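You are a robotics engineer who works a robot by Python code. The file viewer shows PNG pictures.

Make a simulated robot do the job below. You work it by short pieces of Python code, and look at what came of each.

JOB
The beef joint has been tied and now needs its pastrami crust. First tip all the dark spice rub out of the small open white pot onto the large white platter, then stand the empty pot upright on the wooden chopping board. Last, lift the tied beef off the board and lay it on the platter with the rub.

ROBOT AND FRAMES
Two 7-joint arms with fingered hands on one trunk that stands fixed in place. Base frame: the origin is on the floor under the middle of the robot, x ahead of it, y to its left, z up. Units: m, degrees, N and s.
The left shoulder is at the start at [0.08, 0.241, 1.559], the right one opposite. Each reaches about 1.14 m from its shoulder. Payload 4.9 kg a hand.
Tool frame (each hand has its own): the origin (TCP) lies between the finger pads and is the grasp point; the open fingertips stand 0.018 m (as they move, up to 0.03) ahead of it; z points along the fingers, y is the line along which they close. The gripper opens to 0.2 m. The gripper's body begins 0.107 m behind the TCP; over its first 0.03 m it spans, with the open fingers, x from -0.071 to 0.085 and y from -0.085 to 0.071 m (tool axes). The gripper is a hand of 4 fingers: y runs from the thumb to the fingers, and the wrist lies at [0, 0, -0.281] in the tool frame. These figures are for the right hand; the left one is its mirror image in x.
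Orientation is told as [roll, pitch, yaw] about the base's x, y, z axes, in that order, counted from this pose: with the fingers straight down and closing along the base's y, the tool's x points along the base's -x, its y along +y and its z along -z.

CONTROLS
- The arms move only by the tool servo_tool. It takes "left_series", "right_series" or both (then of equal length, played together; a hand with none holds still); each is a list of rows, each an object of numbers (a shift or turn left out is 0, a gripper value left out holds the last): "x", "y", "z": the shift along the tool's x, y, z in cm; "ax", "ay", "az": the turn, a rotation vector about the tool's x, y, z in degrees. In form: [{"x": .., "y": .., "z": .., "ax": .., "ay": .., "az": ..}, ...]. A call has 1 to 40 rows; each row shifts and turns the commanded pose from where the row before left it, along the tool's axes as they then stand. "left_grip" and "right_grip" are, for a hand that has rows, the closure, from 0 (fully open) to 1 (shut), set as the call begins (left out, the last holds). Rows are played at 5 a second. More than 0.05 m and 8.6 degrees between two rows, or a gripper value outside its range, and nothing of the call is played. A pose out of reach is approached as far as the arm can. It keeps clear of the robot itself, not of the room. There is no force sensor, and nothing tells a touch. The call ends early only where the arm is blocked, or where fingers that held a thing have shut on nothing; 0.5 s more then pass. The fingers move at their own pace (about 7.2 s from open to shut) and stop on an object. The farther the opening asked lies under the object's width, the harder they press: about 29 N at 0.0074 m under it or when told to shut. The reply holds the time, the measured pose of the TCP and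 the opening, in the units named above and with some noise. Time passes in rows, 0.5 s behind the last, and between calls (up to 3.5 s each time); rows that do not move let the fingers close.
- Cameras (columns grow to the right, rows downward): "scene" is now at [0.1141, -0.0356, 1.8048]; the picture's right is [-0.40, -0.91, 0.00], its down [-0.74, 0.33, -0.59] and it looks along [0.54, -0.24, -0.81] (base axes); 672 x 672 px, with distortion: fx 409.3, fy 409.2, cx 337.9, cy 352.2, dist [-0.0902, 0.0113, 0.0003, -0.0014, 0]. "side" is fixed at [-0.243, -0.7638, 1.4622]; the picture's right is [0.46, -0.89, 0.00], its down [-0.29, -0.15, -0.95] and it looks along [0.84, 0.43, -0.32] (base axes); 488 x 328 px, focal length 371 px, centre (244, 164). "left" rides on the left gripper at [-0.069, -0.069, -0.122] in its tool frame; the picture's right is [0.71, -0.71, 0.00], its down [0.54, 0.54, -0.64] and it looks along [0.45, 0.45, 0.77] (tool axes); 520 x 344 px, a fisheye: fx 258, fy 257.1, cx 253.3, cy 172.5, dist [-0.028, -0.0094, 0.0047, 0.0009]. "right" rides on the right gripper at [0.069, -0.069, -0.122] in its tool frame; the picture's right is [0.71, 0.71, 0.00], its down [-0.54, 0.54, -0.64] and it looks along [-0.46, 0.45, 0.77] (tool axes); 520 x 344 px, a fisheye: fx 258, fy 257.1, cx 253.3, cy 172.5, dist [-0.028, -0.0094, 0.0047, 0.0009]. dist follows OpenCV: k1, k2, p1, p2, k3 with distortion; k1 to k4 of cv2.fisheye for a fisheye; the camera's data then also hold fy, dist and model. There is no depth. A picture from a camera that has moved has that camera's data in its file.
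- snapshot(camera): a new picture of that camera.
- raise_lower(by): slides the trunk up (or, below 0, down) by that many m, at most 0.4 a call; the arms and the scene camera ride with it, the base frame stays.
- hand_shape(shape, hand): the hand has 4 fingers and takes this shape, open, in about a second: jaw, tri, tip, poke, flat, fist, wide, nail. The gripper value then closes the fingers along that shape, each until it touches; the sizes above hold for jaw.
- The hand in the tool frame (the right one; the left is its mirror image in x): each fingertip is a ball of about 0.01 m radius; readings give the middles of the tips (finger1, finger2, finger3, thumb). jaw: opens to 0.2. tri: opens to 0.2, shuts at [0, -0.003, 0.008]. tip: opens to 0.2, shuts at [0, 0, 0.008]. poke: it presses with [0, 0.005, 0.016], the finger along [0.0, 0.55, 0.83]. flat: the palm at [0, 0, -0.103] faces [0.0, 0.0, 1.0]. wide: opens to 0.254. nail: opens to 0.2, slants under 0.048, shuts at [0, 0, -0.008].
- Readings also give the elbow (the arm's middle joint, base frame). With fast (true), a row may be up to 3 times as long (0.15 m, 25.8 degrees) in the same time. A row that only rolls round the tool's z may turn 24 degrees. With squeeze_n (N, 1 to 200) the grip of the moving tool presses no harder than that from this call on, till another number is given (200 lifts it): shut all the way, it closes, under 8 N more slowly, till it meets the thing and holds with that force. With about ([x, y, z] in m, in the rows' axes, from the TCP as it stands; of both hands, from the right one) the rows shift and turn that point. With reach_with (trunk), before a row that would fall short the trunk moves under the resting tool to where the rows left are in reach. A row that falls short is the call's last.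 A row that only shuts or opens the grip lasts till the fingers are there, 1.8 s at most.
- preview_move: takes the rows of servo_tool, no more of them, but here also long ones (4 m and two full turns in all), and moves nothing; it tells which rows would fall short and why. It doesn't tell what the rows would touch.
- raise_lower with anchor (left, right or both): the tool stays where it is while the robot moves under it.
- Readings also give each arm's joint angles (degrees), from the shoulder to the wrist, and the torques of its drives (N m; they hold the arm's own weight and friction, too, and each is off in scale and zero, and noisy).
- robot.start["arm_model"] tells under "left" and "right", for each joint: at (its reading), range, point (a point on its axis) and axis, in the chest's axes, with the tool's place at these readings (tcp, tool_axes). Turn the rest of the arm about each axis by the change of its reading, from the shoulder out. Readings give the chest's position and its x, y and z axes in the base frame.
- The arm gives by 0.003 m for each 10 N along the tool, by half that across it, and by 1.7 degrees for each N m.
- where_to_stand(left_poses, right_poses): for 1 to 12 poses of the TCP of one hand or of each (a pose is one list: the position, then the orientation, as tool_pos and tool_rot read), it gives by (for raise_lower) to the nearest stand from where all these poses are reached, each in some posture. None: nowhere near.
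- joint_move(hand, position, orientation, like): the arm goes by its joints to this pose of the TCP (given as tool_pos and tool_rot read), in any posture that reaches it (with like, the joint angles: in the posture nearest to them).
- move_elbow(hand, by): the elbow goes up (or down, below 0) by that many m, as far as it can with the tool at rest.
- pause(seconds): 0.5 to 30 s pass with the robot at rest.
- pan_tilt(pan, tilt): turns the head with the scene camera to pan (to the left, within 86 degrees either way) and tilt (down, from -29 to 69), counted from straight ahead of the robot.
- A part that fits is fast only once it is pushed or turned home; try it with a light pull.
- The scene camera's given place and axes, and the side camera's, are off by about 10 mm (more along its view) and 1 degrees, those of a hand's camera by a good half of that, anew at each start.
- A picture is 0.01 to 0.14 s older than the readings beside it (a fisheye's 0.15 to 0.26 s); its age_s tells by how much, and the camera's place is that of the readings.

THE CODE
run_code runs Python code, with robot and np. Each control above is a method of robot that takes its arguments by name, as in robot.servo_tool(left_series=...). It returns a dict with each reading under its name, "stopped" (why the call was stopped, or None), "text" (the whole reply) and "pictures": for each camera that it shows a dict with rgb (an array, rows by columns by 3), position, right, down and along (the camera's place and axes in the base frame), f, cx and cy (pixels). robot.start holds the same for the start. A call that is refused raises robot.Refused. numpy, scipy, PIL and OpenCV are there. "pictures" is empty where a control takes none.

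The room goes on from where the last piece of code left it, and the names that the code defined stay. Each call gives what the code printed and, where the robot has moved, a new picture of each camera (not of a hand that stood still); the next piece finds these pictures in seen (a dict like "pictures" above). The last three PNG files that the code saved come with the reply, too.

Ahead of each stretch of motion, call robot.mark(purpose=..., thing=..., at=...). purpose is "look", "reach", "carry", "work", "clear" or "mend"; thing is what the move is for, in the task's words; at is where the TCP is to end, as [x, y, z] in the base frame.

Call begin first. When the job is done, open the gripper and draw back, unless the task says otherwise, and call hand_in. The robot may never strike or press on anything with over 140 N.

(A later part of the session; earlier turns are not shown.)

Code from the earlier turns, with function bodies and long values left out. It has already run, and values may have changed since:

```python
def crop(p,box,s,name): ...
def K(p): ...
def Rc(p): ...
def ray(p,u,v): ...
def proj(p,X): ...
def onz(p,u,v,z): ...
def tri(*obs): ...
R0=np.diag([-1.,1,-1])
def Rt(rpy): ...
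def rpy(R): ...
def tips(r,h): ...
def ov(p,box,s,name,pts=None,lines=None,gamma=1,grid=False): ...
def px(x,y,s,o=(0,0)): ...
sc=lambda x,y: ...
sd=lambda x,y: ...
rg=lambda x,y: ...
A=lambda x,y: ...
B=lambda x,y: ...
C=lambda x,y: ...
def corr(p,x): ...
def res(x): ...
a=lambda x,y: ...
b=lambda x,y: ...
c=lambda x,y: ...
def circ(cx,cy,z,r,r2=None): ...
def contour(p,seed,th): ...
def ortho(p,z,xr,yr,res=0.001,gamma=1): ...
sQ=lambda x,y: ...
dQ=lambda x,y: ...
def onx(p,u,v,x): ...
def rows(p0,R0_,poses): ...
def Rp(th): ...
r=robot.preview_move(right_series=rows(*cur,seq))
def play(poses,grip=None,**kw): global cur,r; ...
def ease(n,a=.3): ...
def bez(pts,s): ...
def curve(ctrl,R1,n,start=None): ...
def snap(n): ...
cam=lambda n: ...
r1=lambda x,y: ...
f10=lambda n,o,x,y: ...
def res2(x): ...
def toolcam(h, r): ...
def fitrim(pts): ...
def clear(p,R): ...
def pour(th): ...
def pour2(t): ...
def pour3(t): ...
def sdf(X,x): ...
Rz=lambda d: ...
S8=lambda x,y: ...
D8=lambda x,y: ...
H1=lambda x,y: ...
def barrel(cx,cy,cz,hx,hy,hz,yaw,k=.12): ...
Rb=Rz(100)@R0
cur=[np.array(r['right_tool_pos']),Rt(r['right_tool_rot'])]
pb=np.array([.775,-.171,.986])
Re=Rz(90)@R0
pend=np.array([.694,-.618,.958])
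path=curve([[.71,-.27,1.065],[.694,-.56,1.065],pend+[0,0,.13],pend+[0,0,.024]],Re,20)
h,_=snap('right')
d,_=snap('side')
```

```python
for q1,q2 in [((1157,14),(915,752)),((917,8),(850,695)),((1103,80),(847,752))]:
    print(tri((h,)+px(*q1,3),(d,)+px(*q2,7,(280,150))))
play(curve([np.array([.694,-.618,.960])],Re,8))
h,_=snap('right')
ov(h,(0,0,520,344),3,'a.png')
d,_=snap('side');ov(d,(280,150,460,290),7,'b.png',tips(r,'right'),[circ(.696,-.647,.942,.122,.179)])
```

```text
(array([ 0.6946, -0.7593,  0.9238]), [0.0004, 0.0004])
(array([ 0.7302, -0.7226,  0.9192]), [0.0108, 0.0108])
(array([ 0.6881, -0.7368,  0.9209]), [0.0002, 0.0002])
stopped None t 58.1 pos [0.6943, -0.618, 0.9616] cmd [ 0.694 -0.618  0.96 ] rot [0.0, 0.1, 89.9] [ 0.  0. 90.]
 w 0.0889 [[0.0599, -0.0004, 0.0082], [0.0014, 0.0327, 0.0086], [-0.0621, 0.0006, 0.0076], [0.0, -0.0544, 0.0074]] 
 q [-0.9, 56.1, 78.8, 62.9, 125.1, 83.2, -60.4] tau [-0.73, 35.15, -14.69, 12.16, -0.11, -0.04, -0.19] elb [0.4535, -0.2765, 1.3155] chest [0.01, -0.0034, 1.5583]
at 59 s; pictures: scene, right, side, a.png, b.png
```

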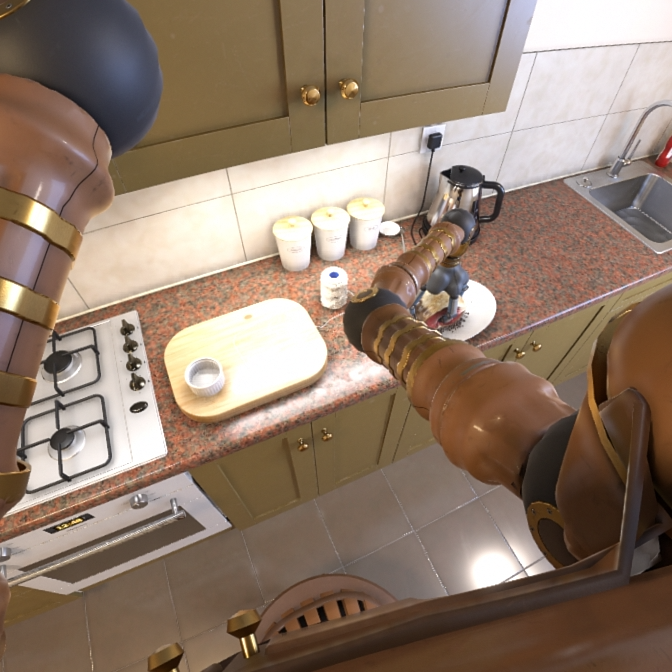

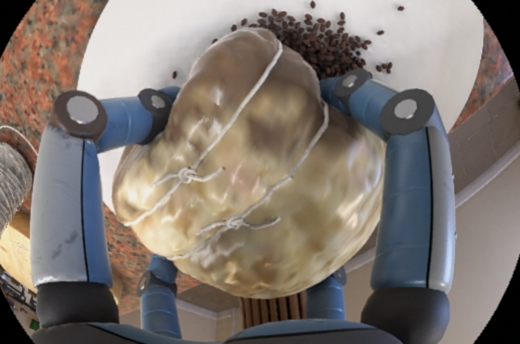

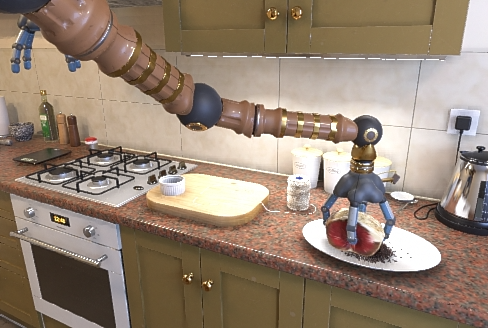

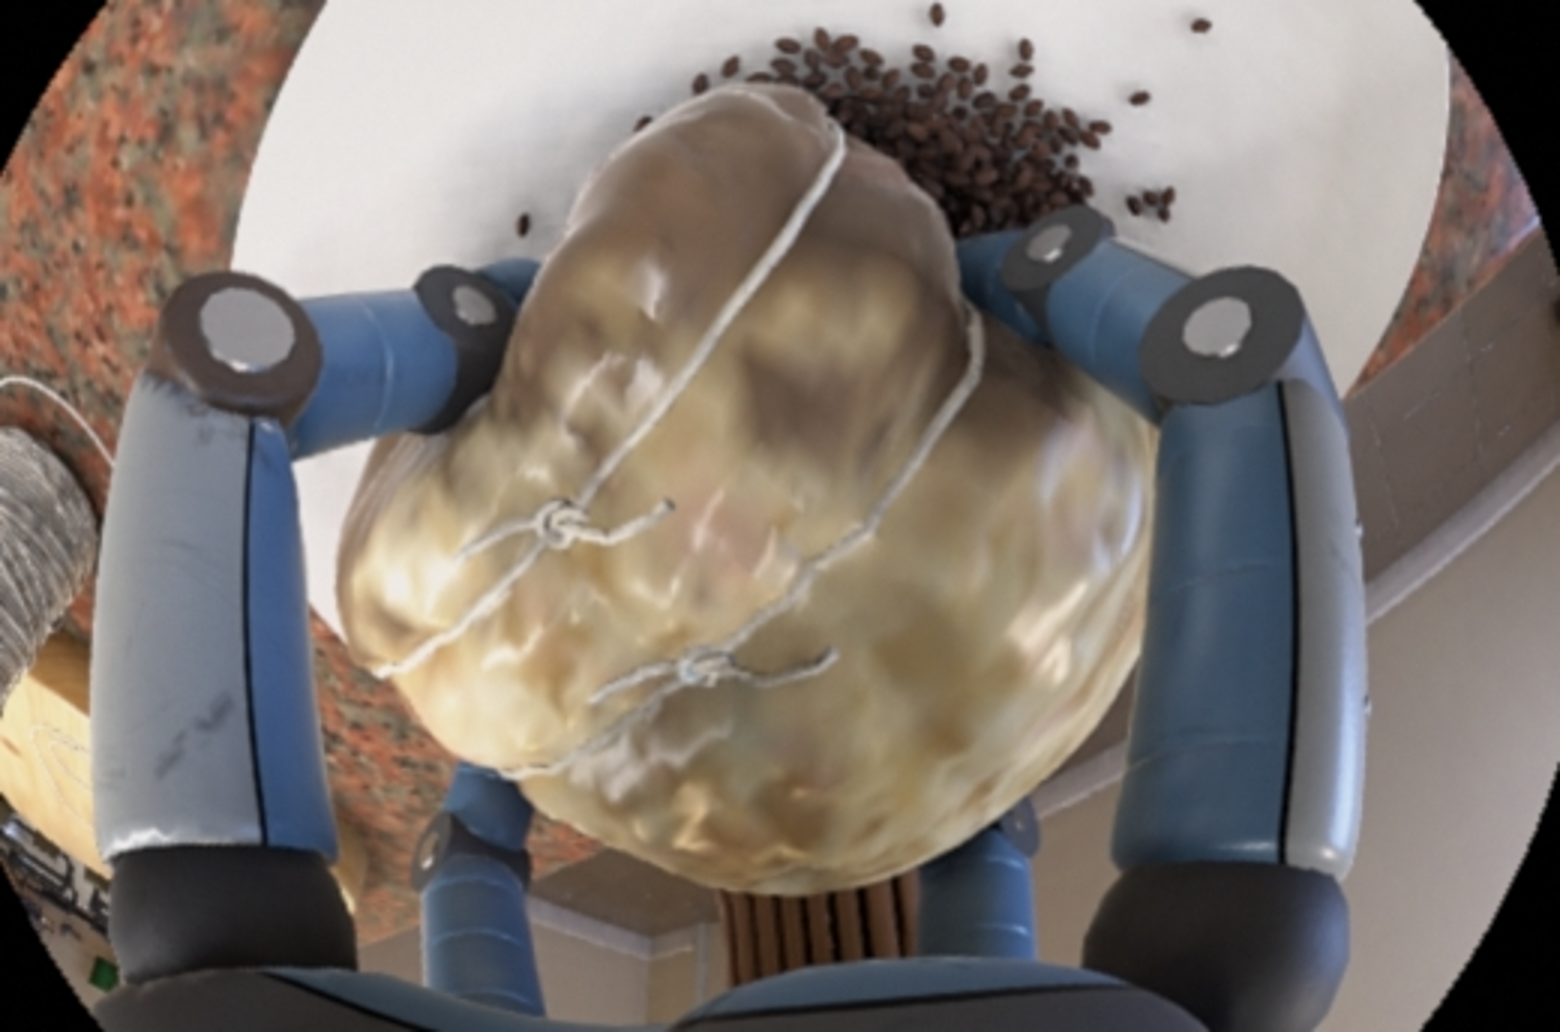

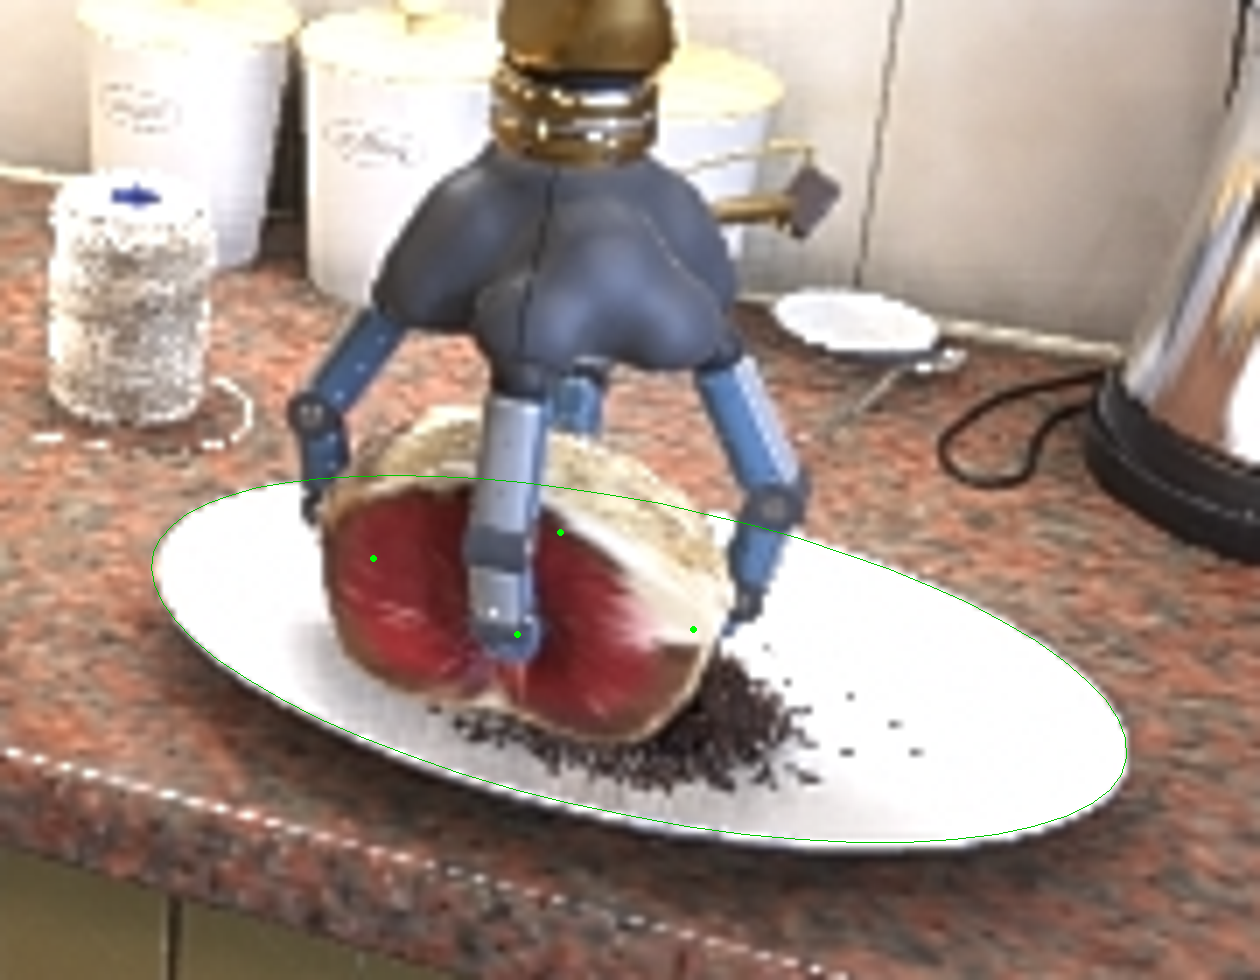

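```python
pe=np.array([.694,-.618,.956])
play([(pe+[0,0,.0015],Re),(pe,Re)])
pclr=np.array([.58,-.70,1.18])
robot.mark(purpose='clear',thing='tied beef',at=pclr.tolist())
play([(pe+[0,0,z],Re) for z in (0,0,.0005,.002,.004,.007,.010)],grip=.09)
h,_=snap('right');ov(h,(0,0,520,344),3,'a.png')
d,_=snap('side');ov(d,(280,150,460,290),7,'b.png',tips(r,'right'),[circ(.696,-.647,.942,.122,.179)])
```

```text
stopped None t 63.5 pos [0.6924, -0.6184, 0.9583] cmd [ 0.694 -0.618  0.956] rot [0.0, -0.1, 89.8] [ 0.  0. 90.]
 w 0.0889 [[0.0599, -0.0004, 0.0082], [0.0014, 0.0327, 0.0086], [-0.0621, 0.0006, 0.0076], [0.0, -0.0544, 0.0074]] 
 q [-0.5, 56.1, 78.9, 62.3, 125.2, 83.1, -60.4] tau [-1.03, 32.69, -12.32, 9.41, -0.08, 0.22, -0.08] elb [0.4576, -0.2775, 1.3148] chest [0.0085, -0.0031, 1.5583]
stopped None t 66.8 pos [0.6932, -0.6183, 0.9664] cmd [ 0.694 -0.618  0.966] rot [-0.1, -0.2, 89.9] [ 0.  0. 90.]
 w 0.1825 [[0.1005, 0.0, 0.0079], [0.0004, 0.1014, 0.008], [-0.1015, -0.0001, 0.0082], [0.0007, -0.1012, 0.0084]] 
 q [-0.7, 56.6, 78.9, 62.9, 125.0, 83.8, -60.7] tau [-0.63, 31.32, -11.03, 8.39, 0.18, 0.09, -0.01] elb [0.4572, -0.2775, 1.3192] chest [0.007, -0.0022, 1.5591]
at 68 s; pictures: scene, right, side, a.png, b.png
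```

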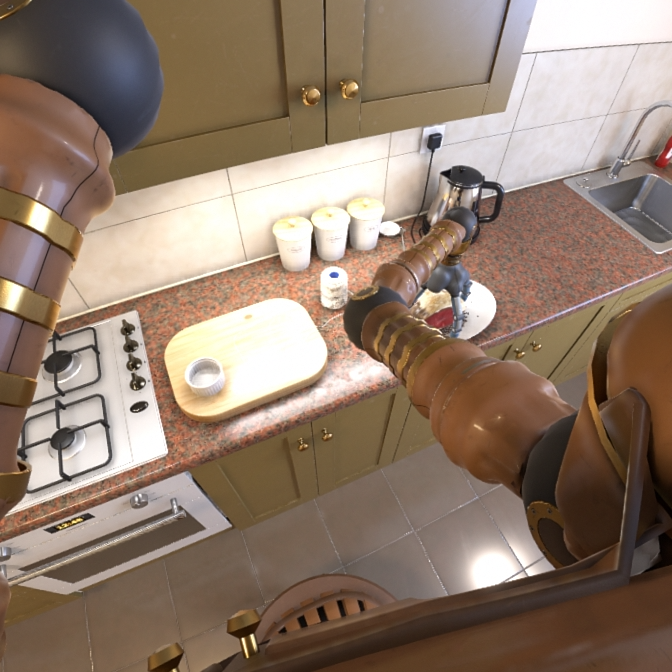

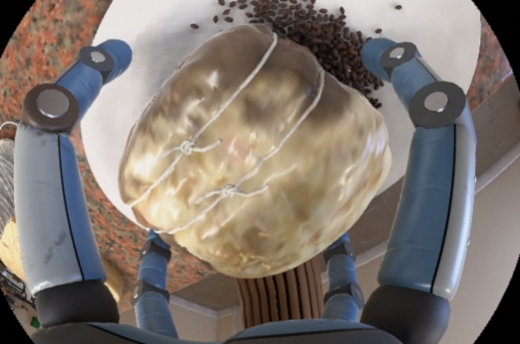

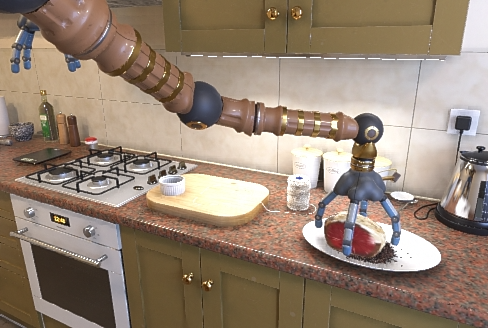

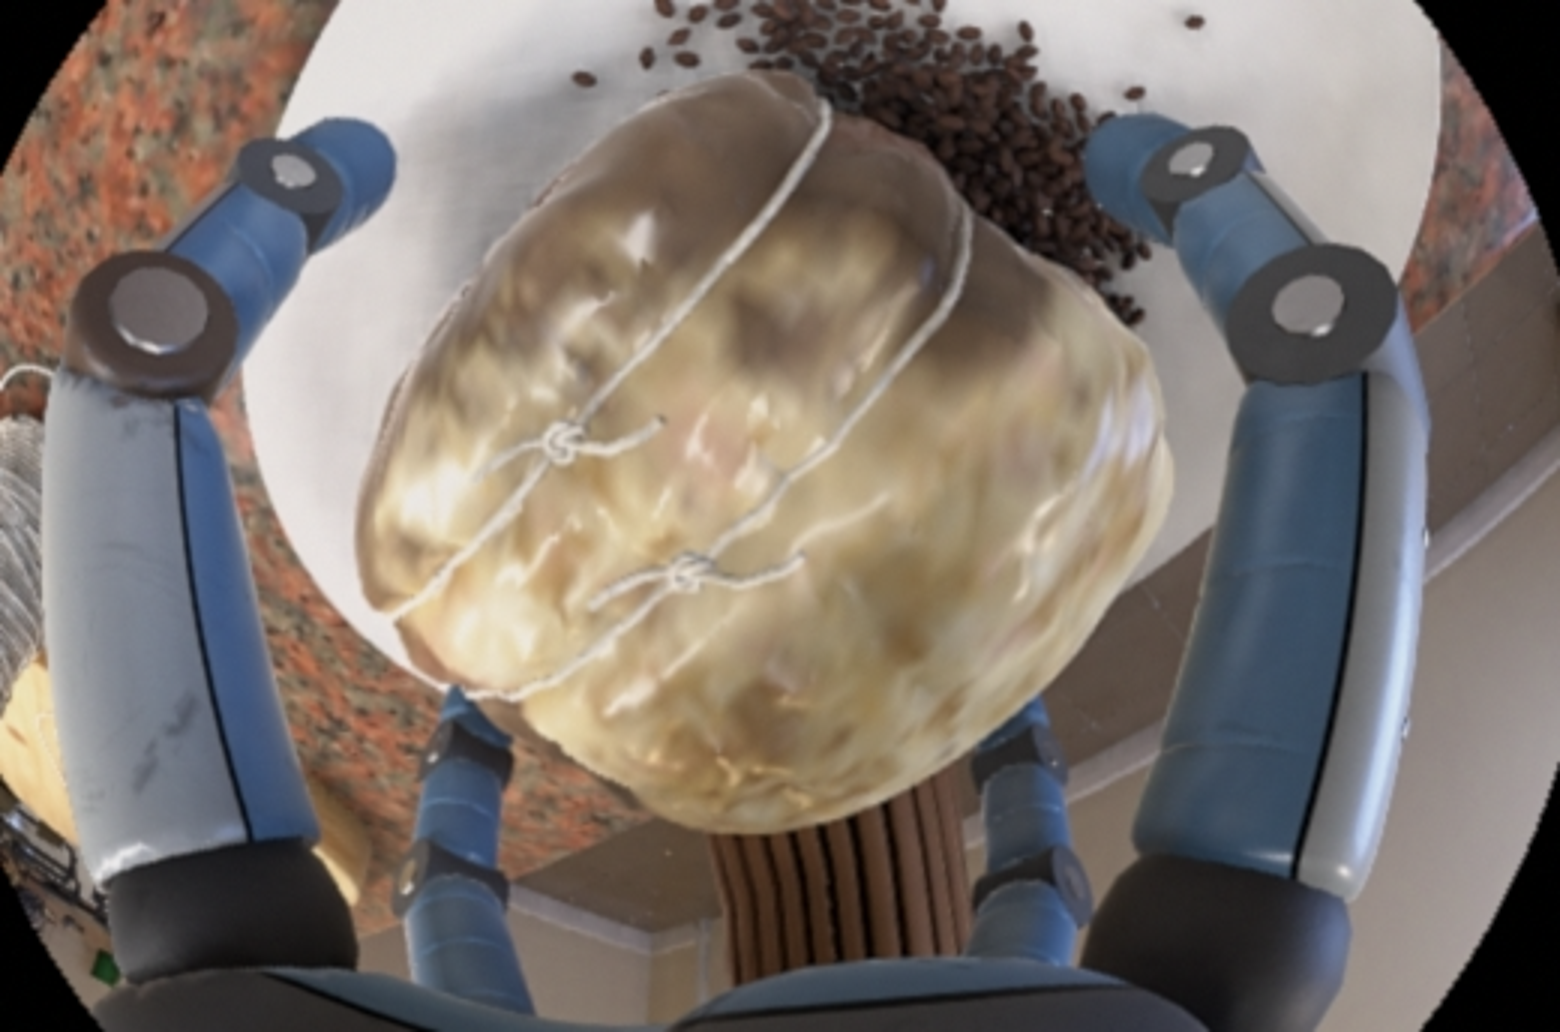

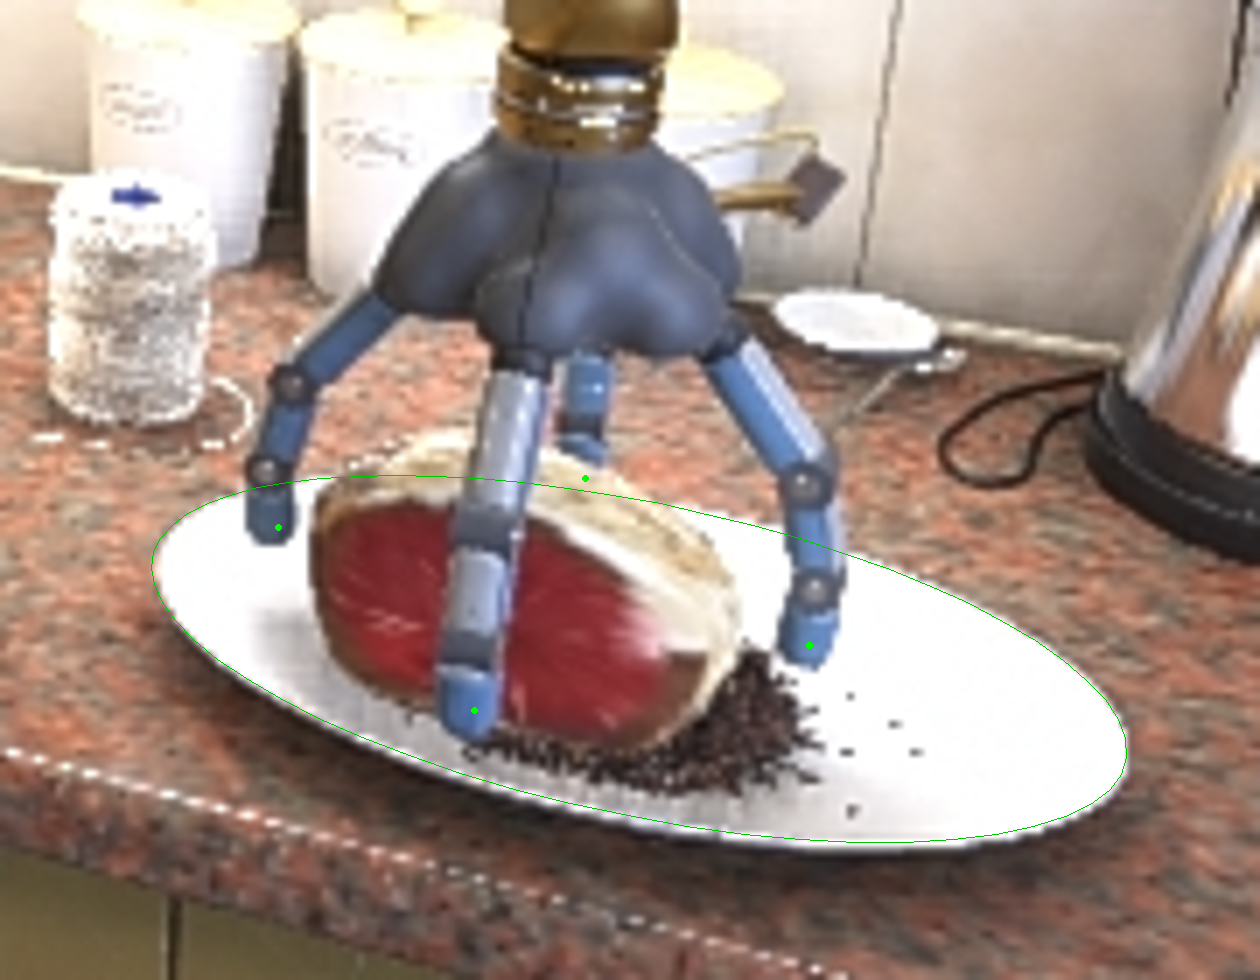

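```python
pclr=np.array([.60,-.65,1.19])
robot.mark(purpose='clear',thing='tied beef',at=pclr.tolist())
play(curve([cur[0]+[0,0,.13],cur[0]+[0,0,.18],pclr],Re,12),grip=0)
h,_=snap('right');ov(h,(0,0,520,344),3,'a.png')
d,_=snap('side');ov(d,(130,140,460,300),4,'b.png')
cs,_=snap('scene');ov(cs,(140,240,520,440),4,'c.png',gamma=1.5)
```

```text
stopped None t 70.7 pos [0.5988, -0.6498, 1.1895] cmd [ 0.6  -0.65  1.19] rot [-0.2, -0.1, 89.9] [ 0.  0. 90.]
 w 0.1989 [[0.1097, 0.0007, 0.0078], [0.0004, 0.11, 0.0081], [-0.1097, 0.0006, 0.0083], [0.0001, -0.1097, 0.0083]] 
 q [-4.7, 70.1, 79.6, 91.7, 110.4, 100.5, -83.1] tau [-0.24, 27.0, -15.8, 6.21, -0.05, 0.08, -0.21] elb [0.5054, -0.2473, 1.4147] chest [0.007, -0.0021, 1.5594]
at 72 s; pictures: scene, right, side, a.png, b.png, c.png
```

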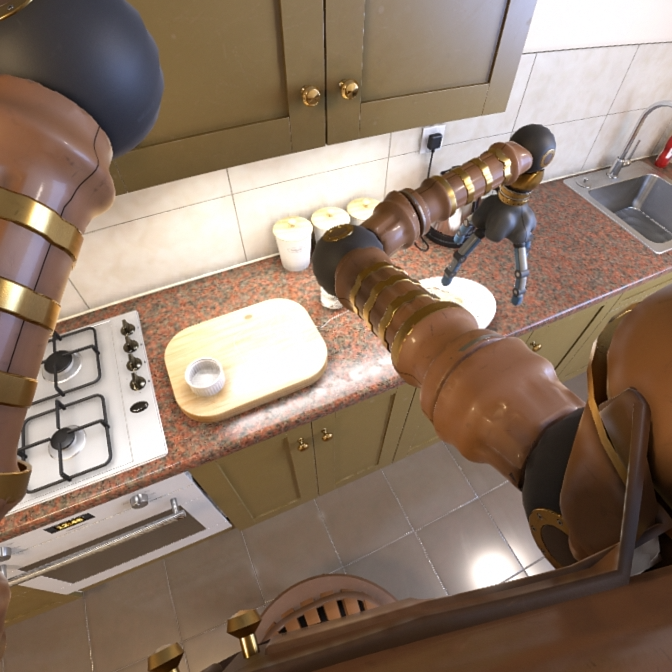

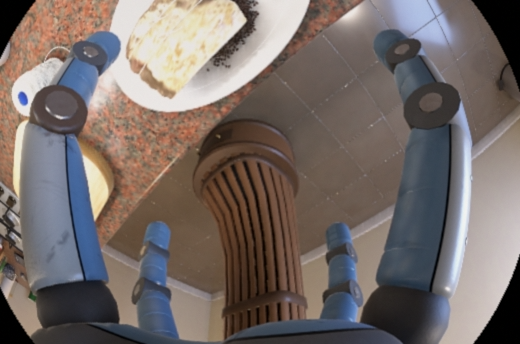

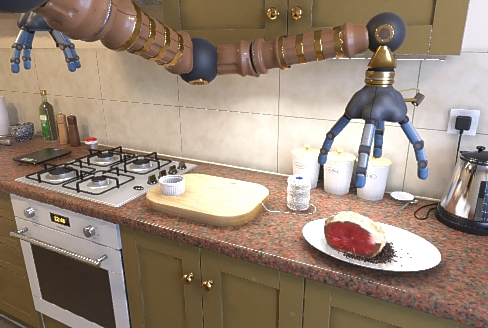

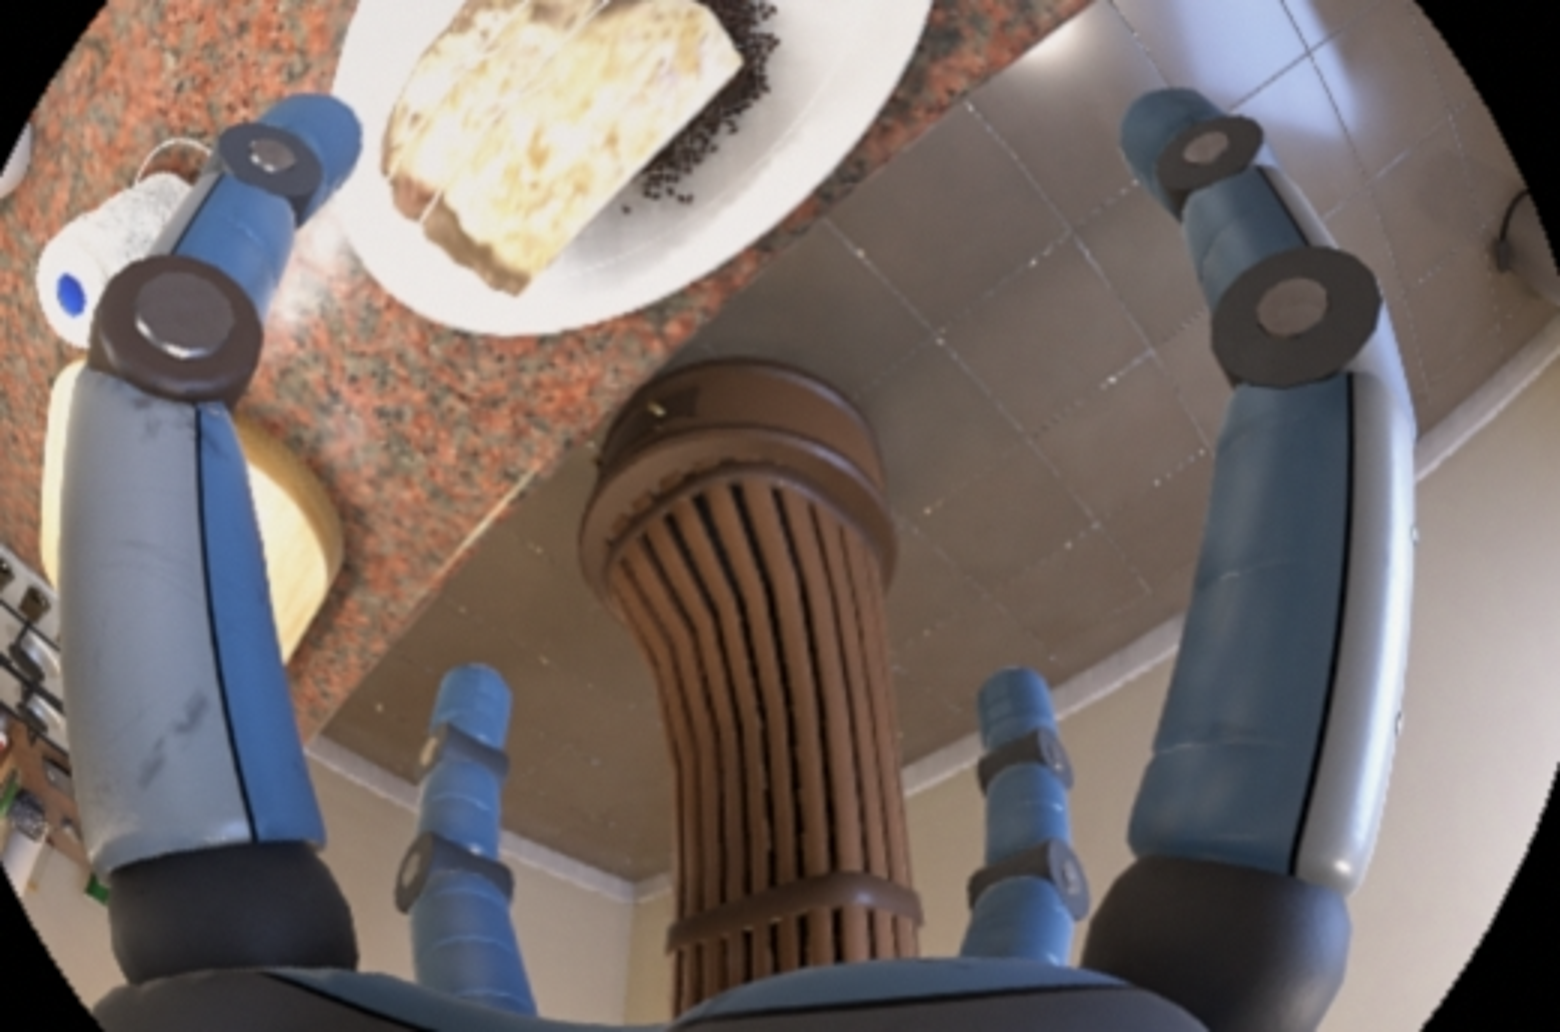

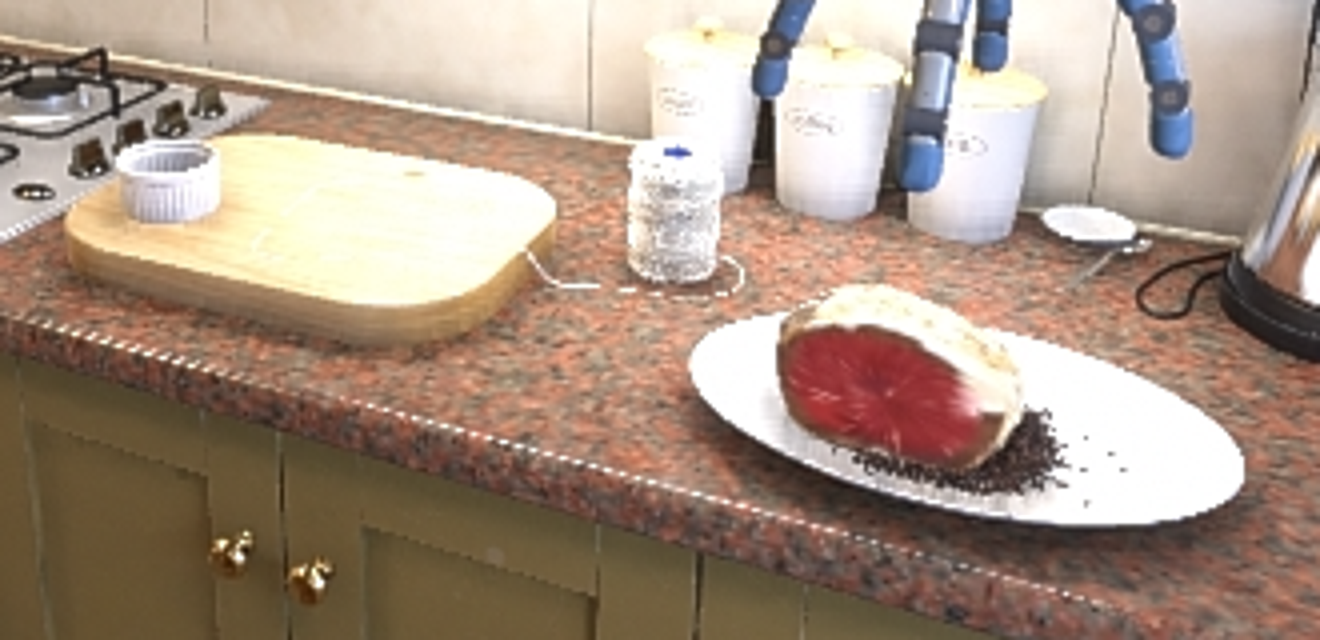

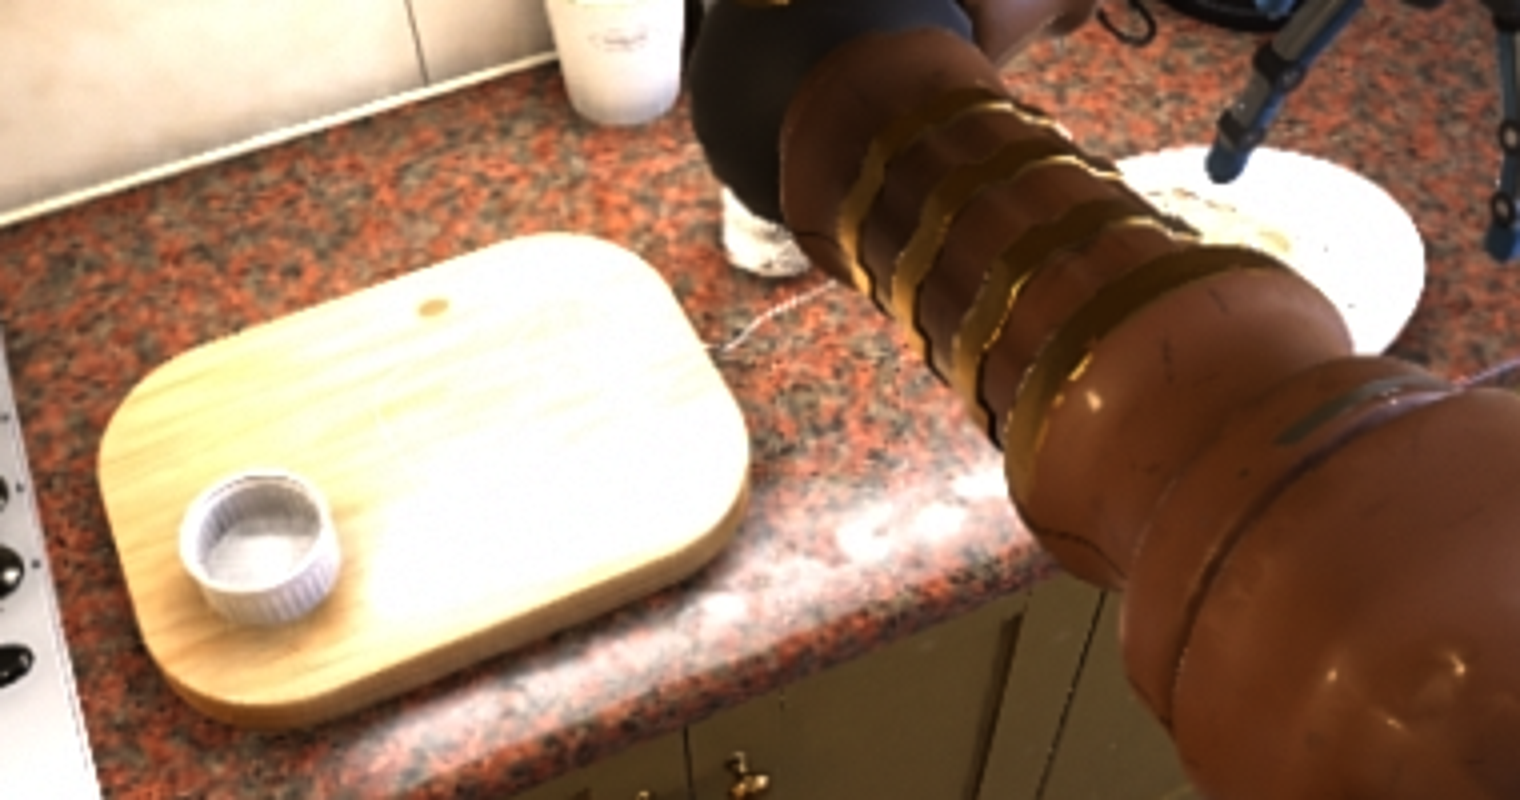

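Request:
hand_in()

```text
Handed in.
```

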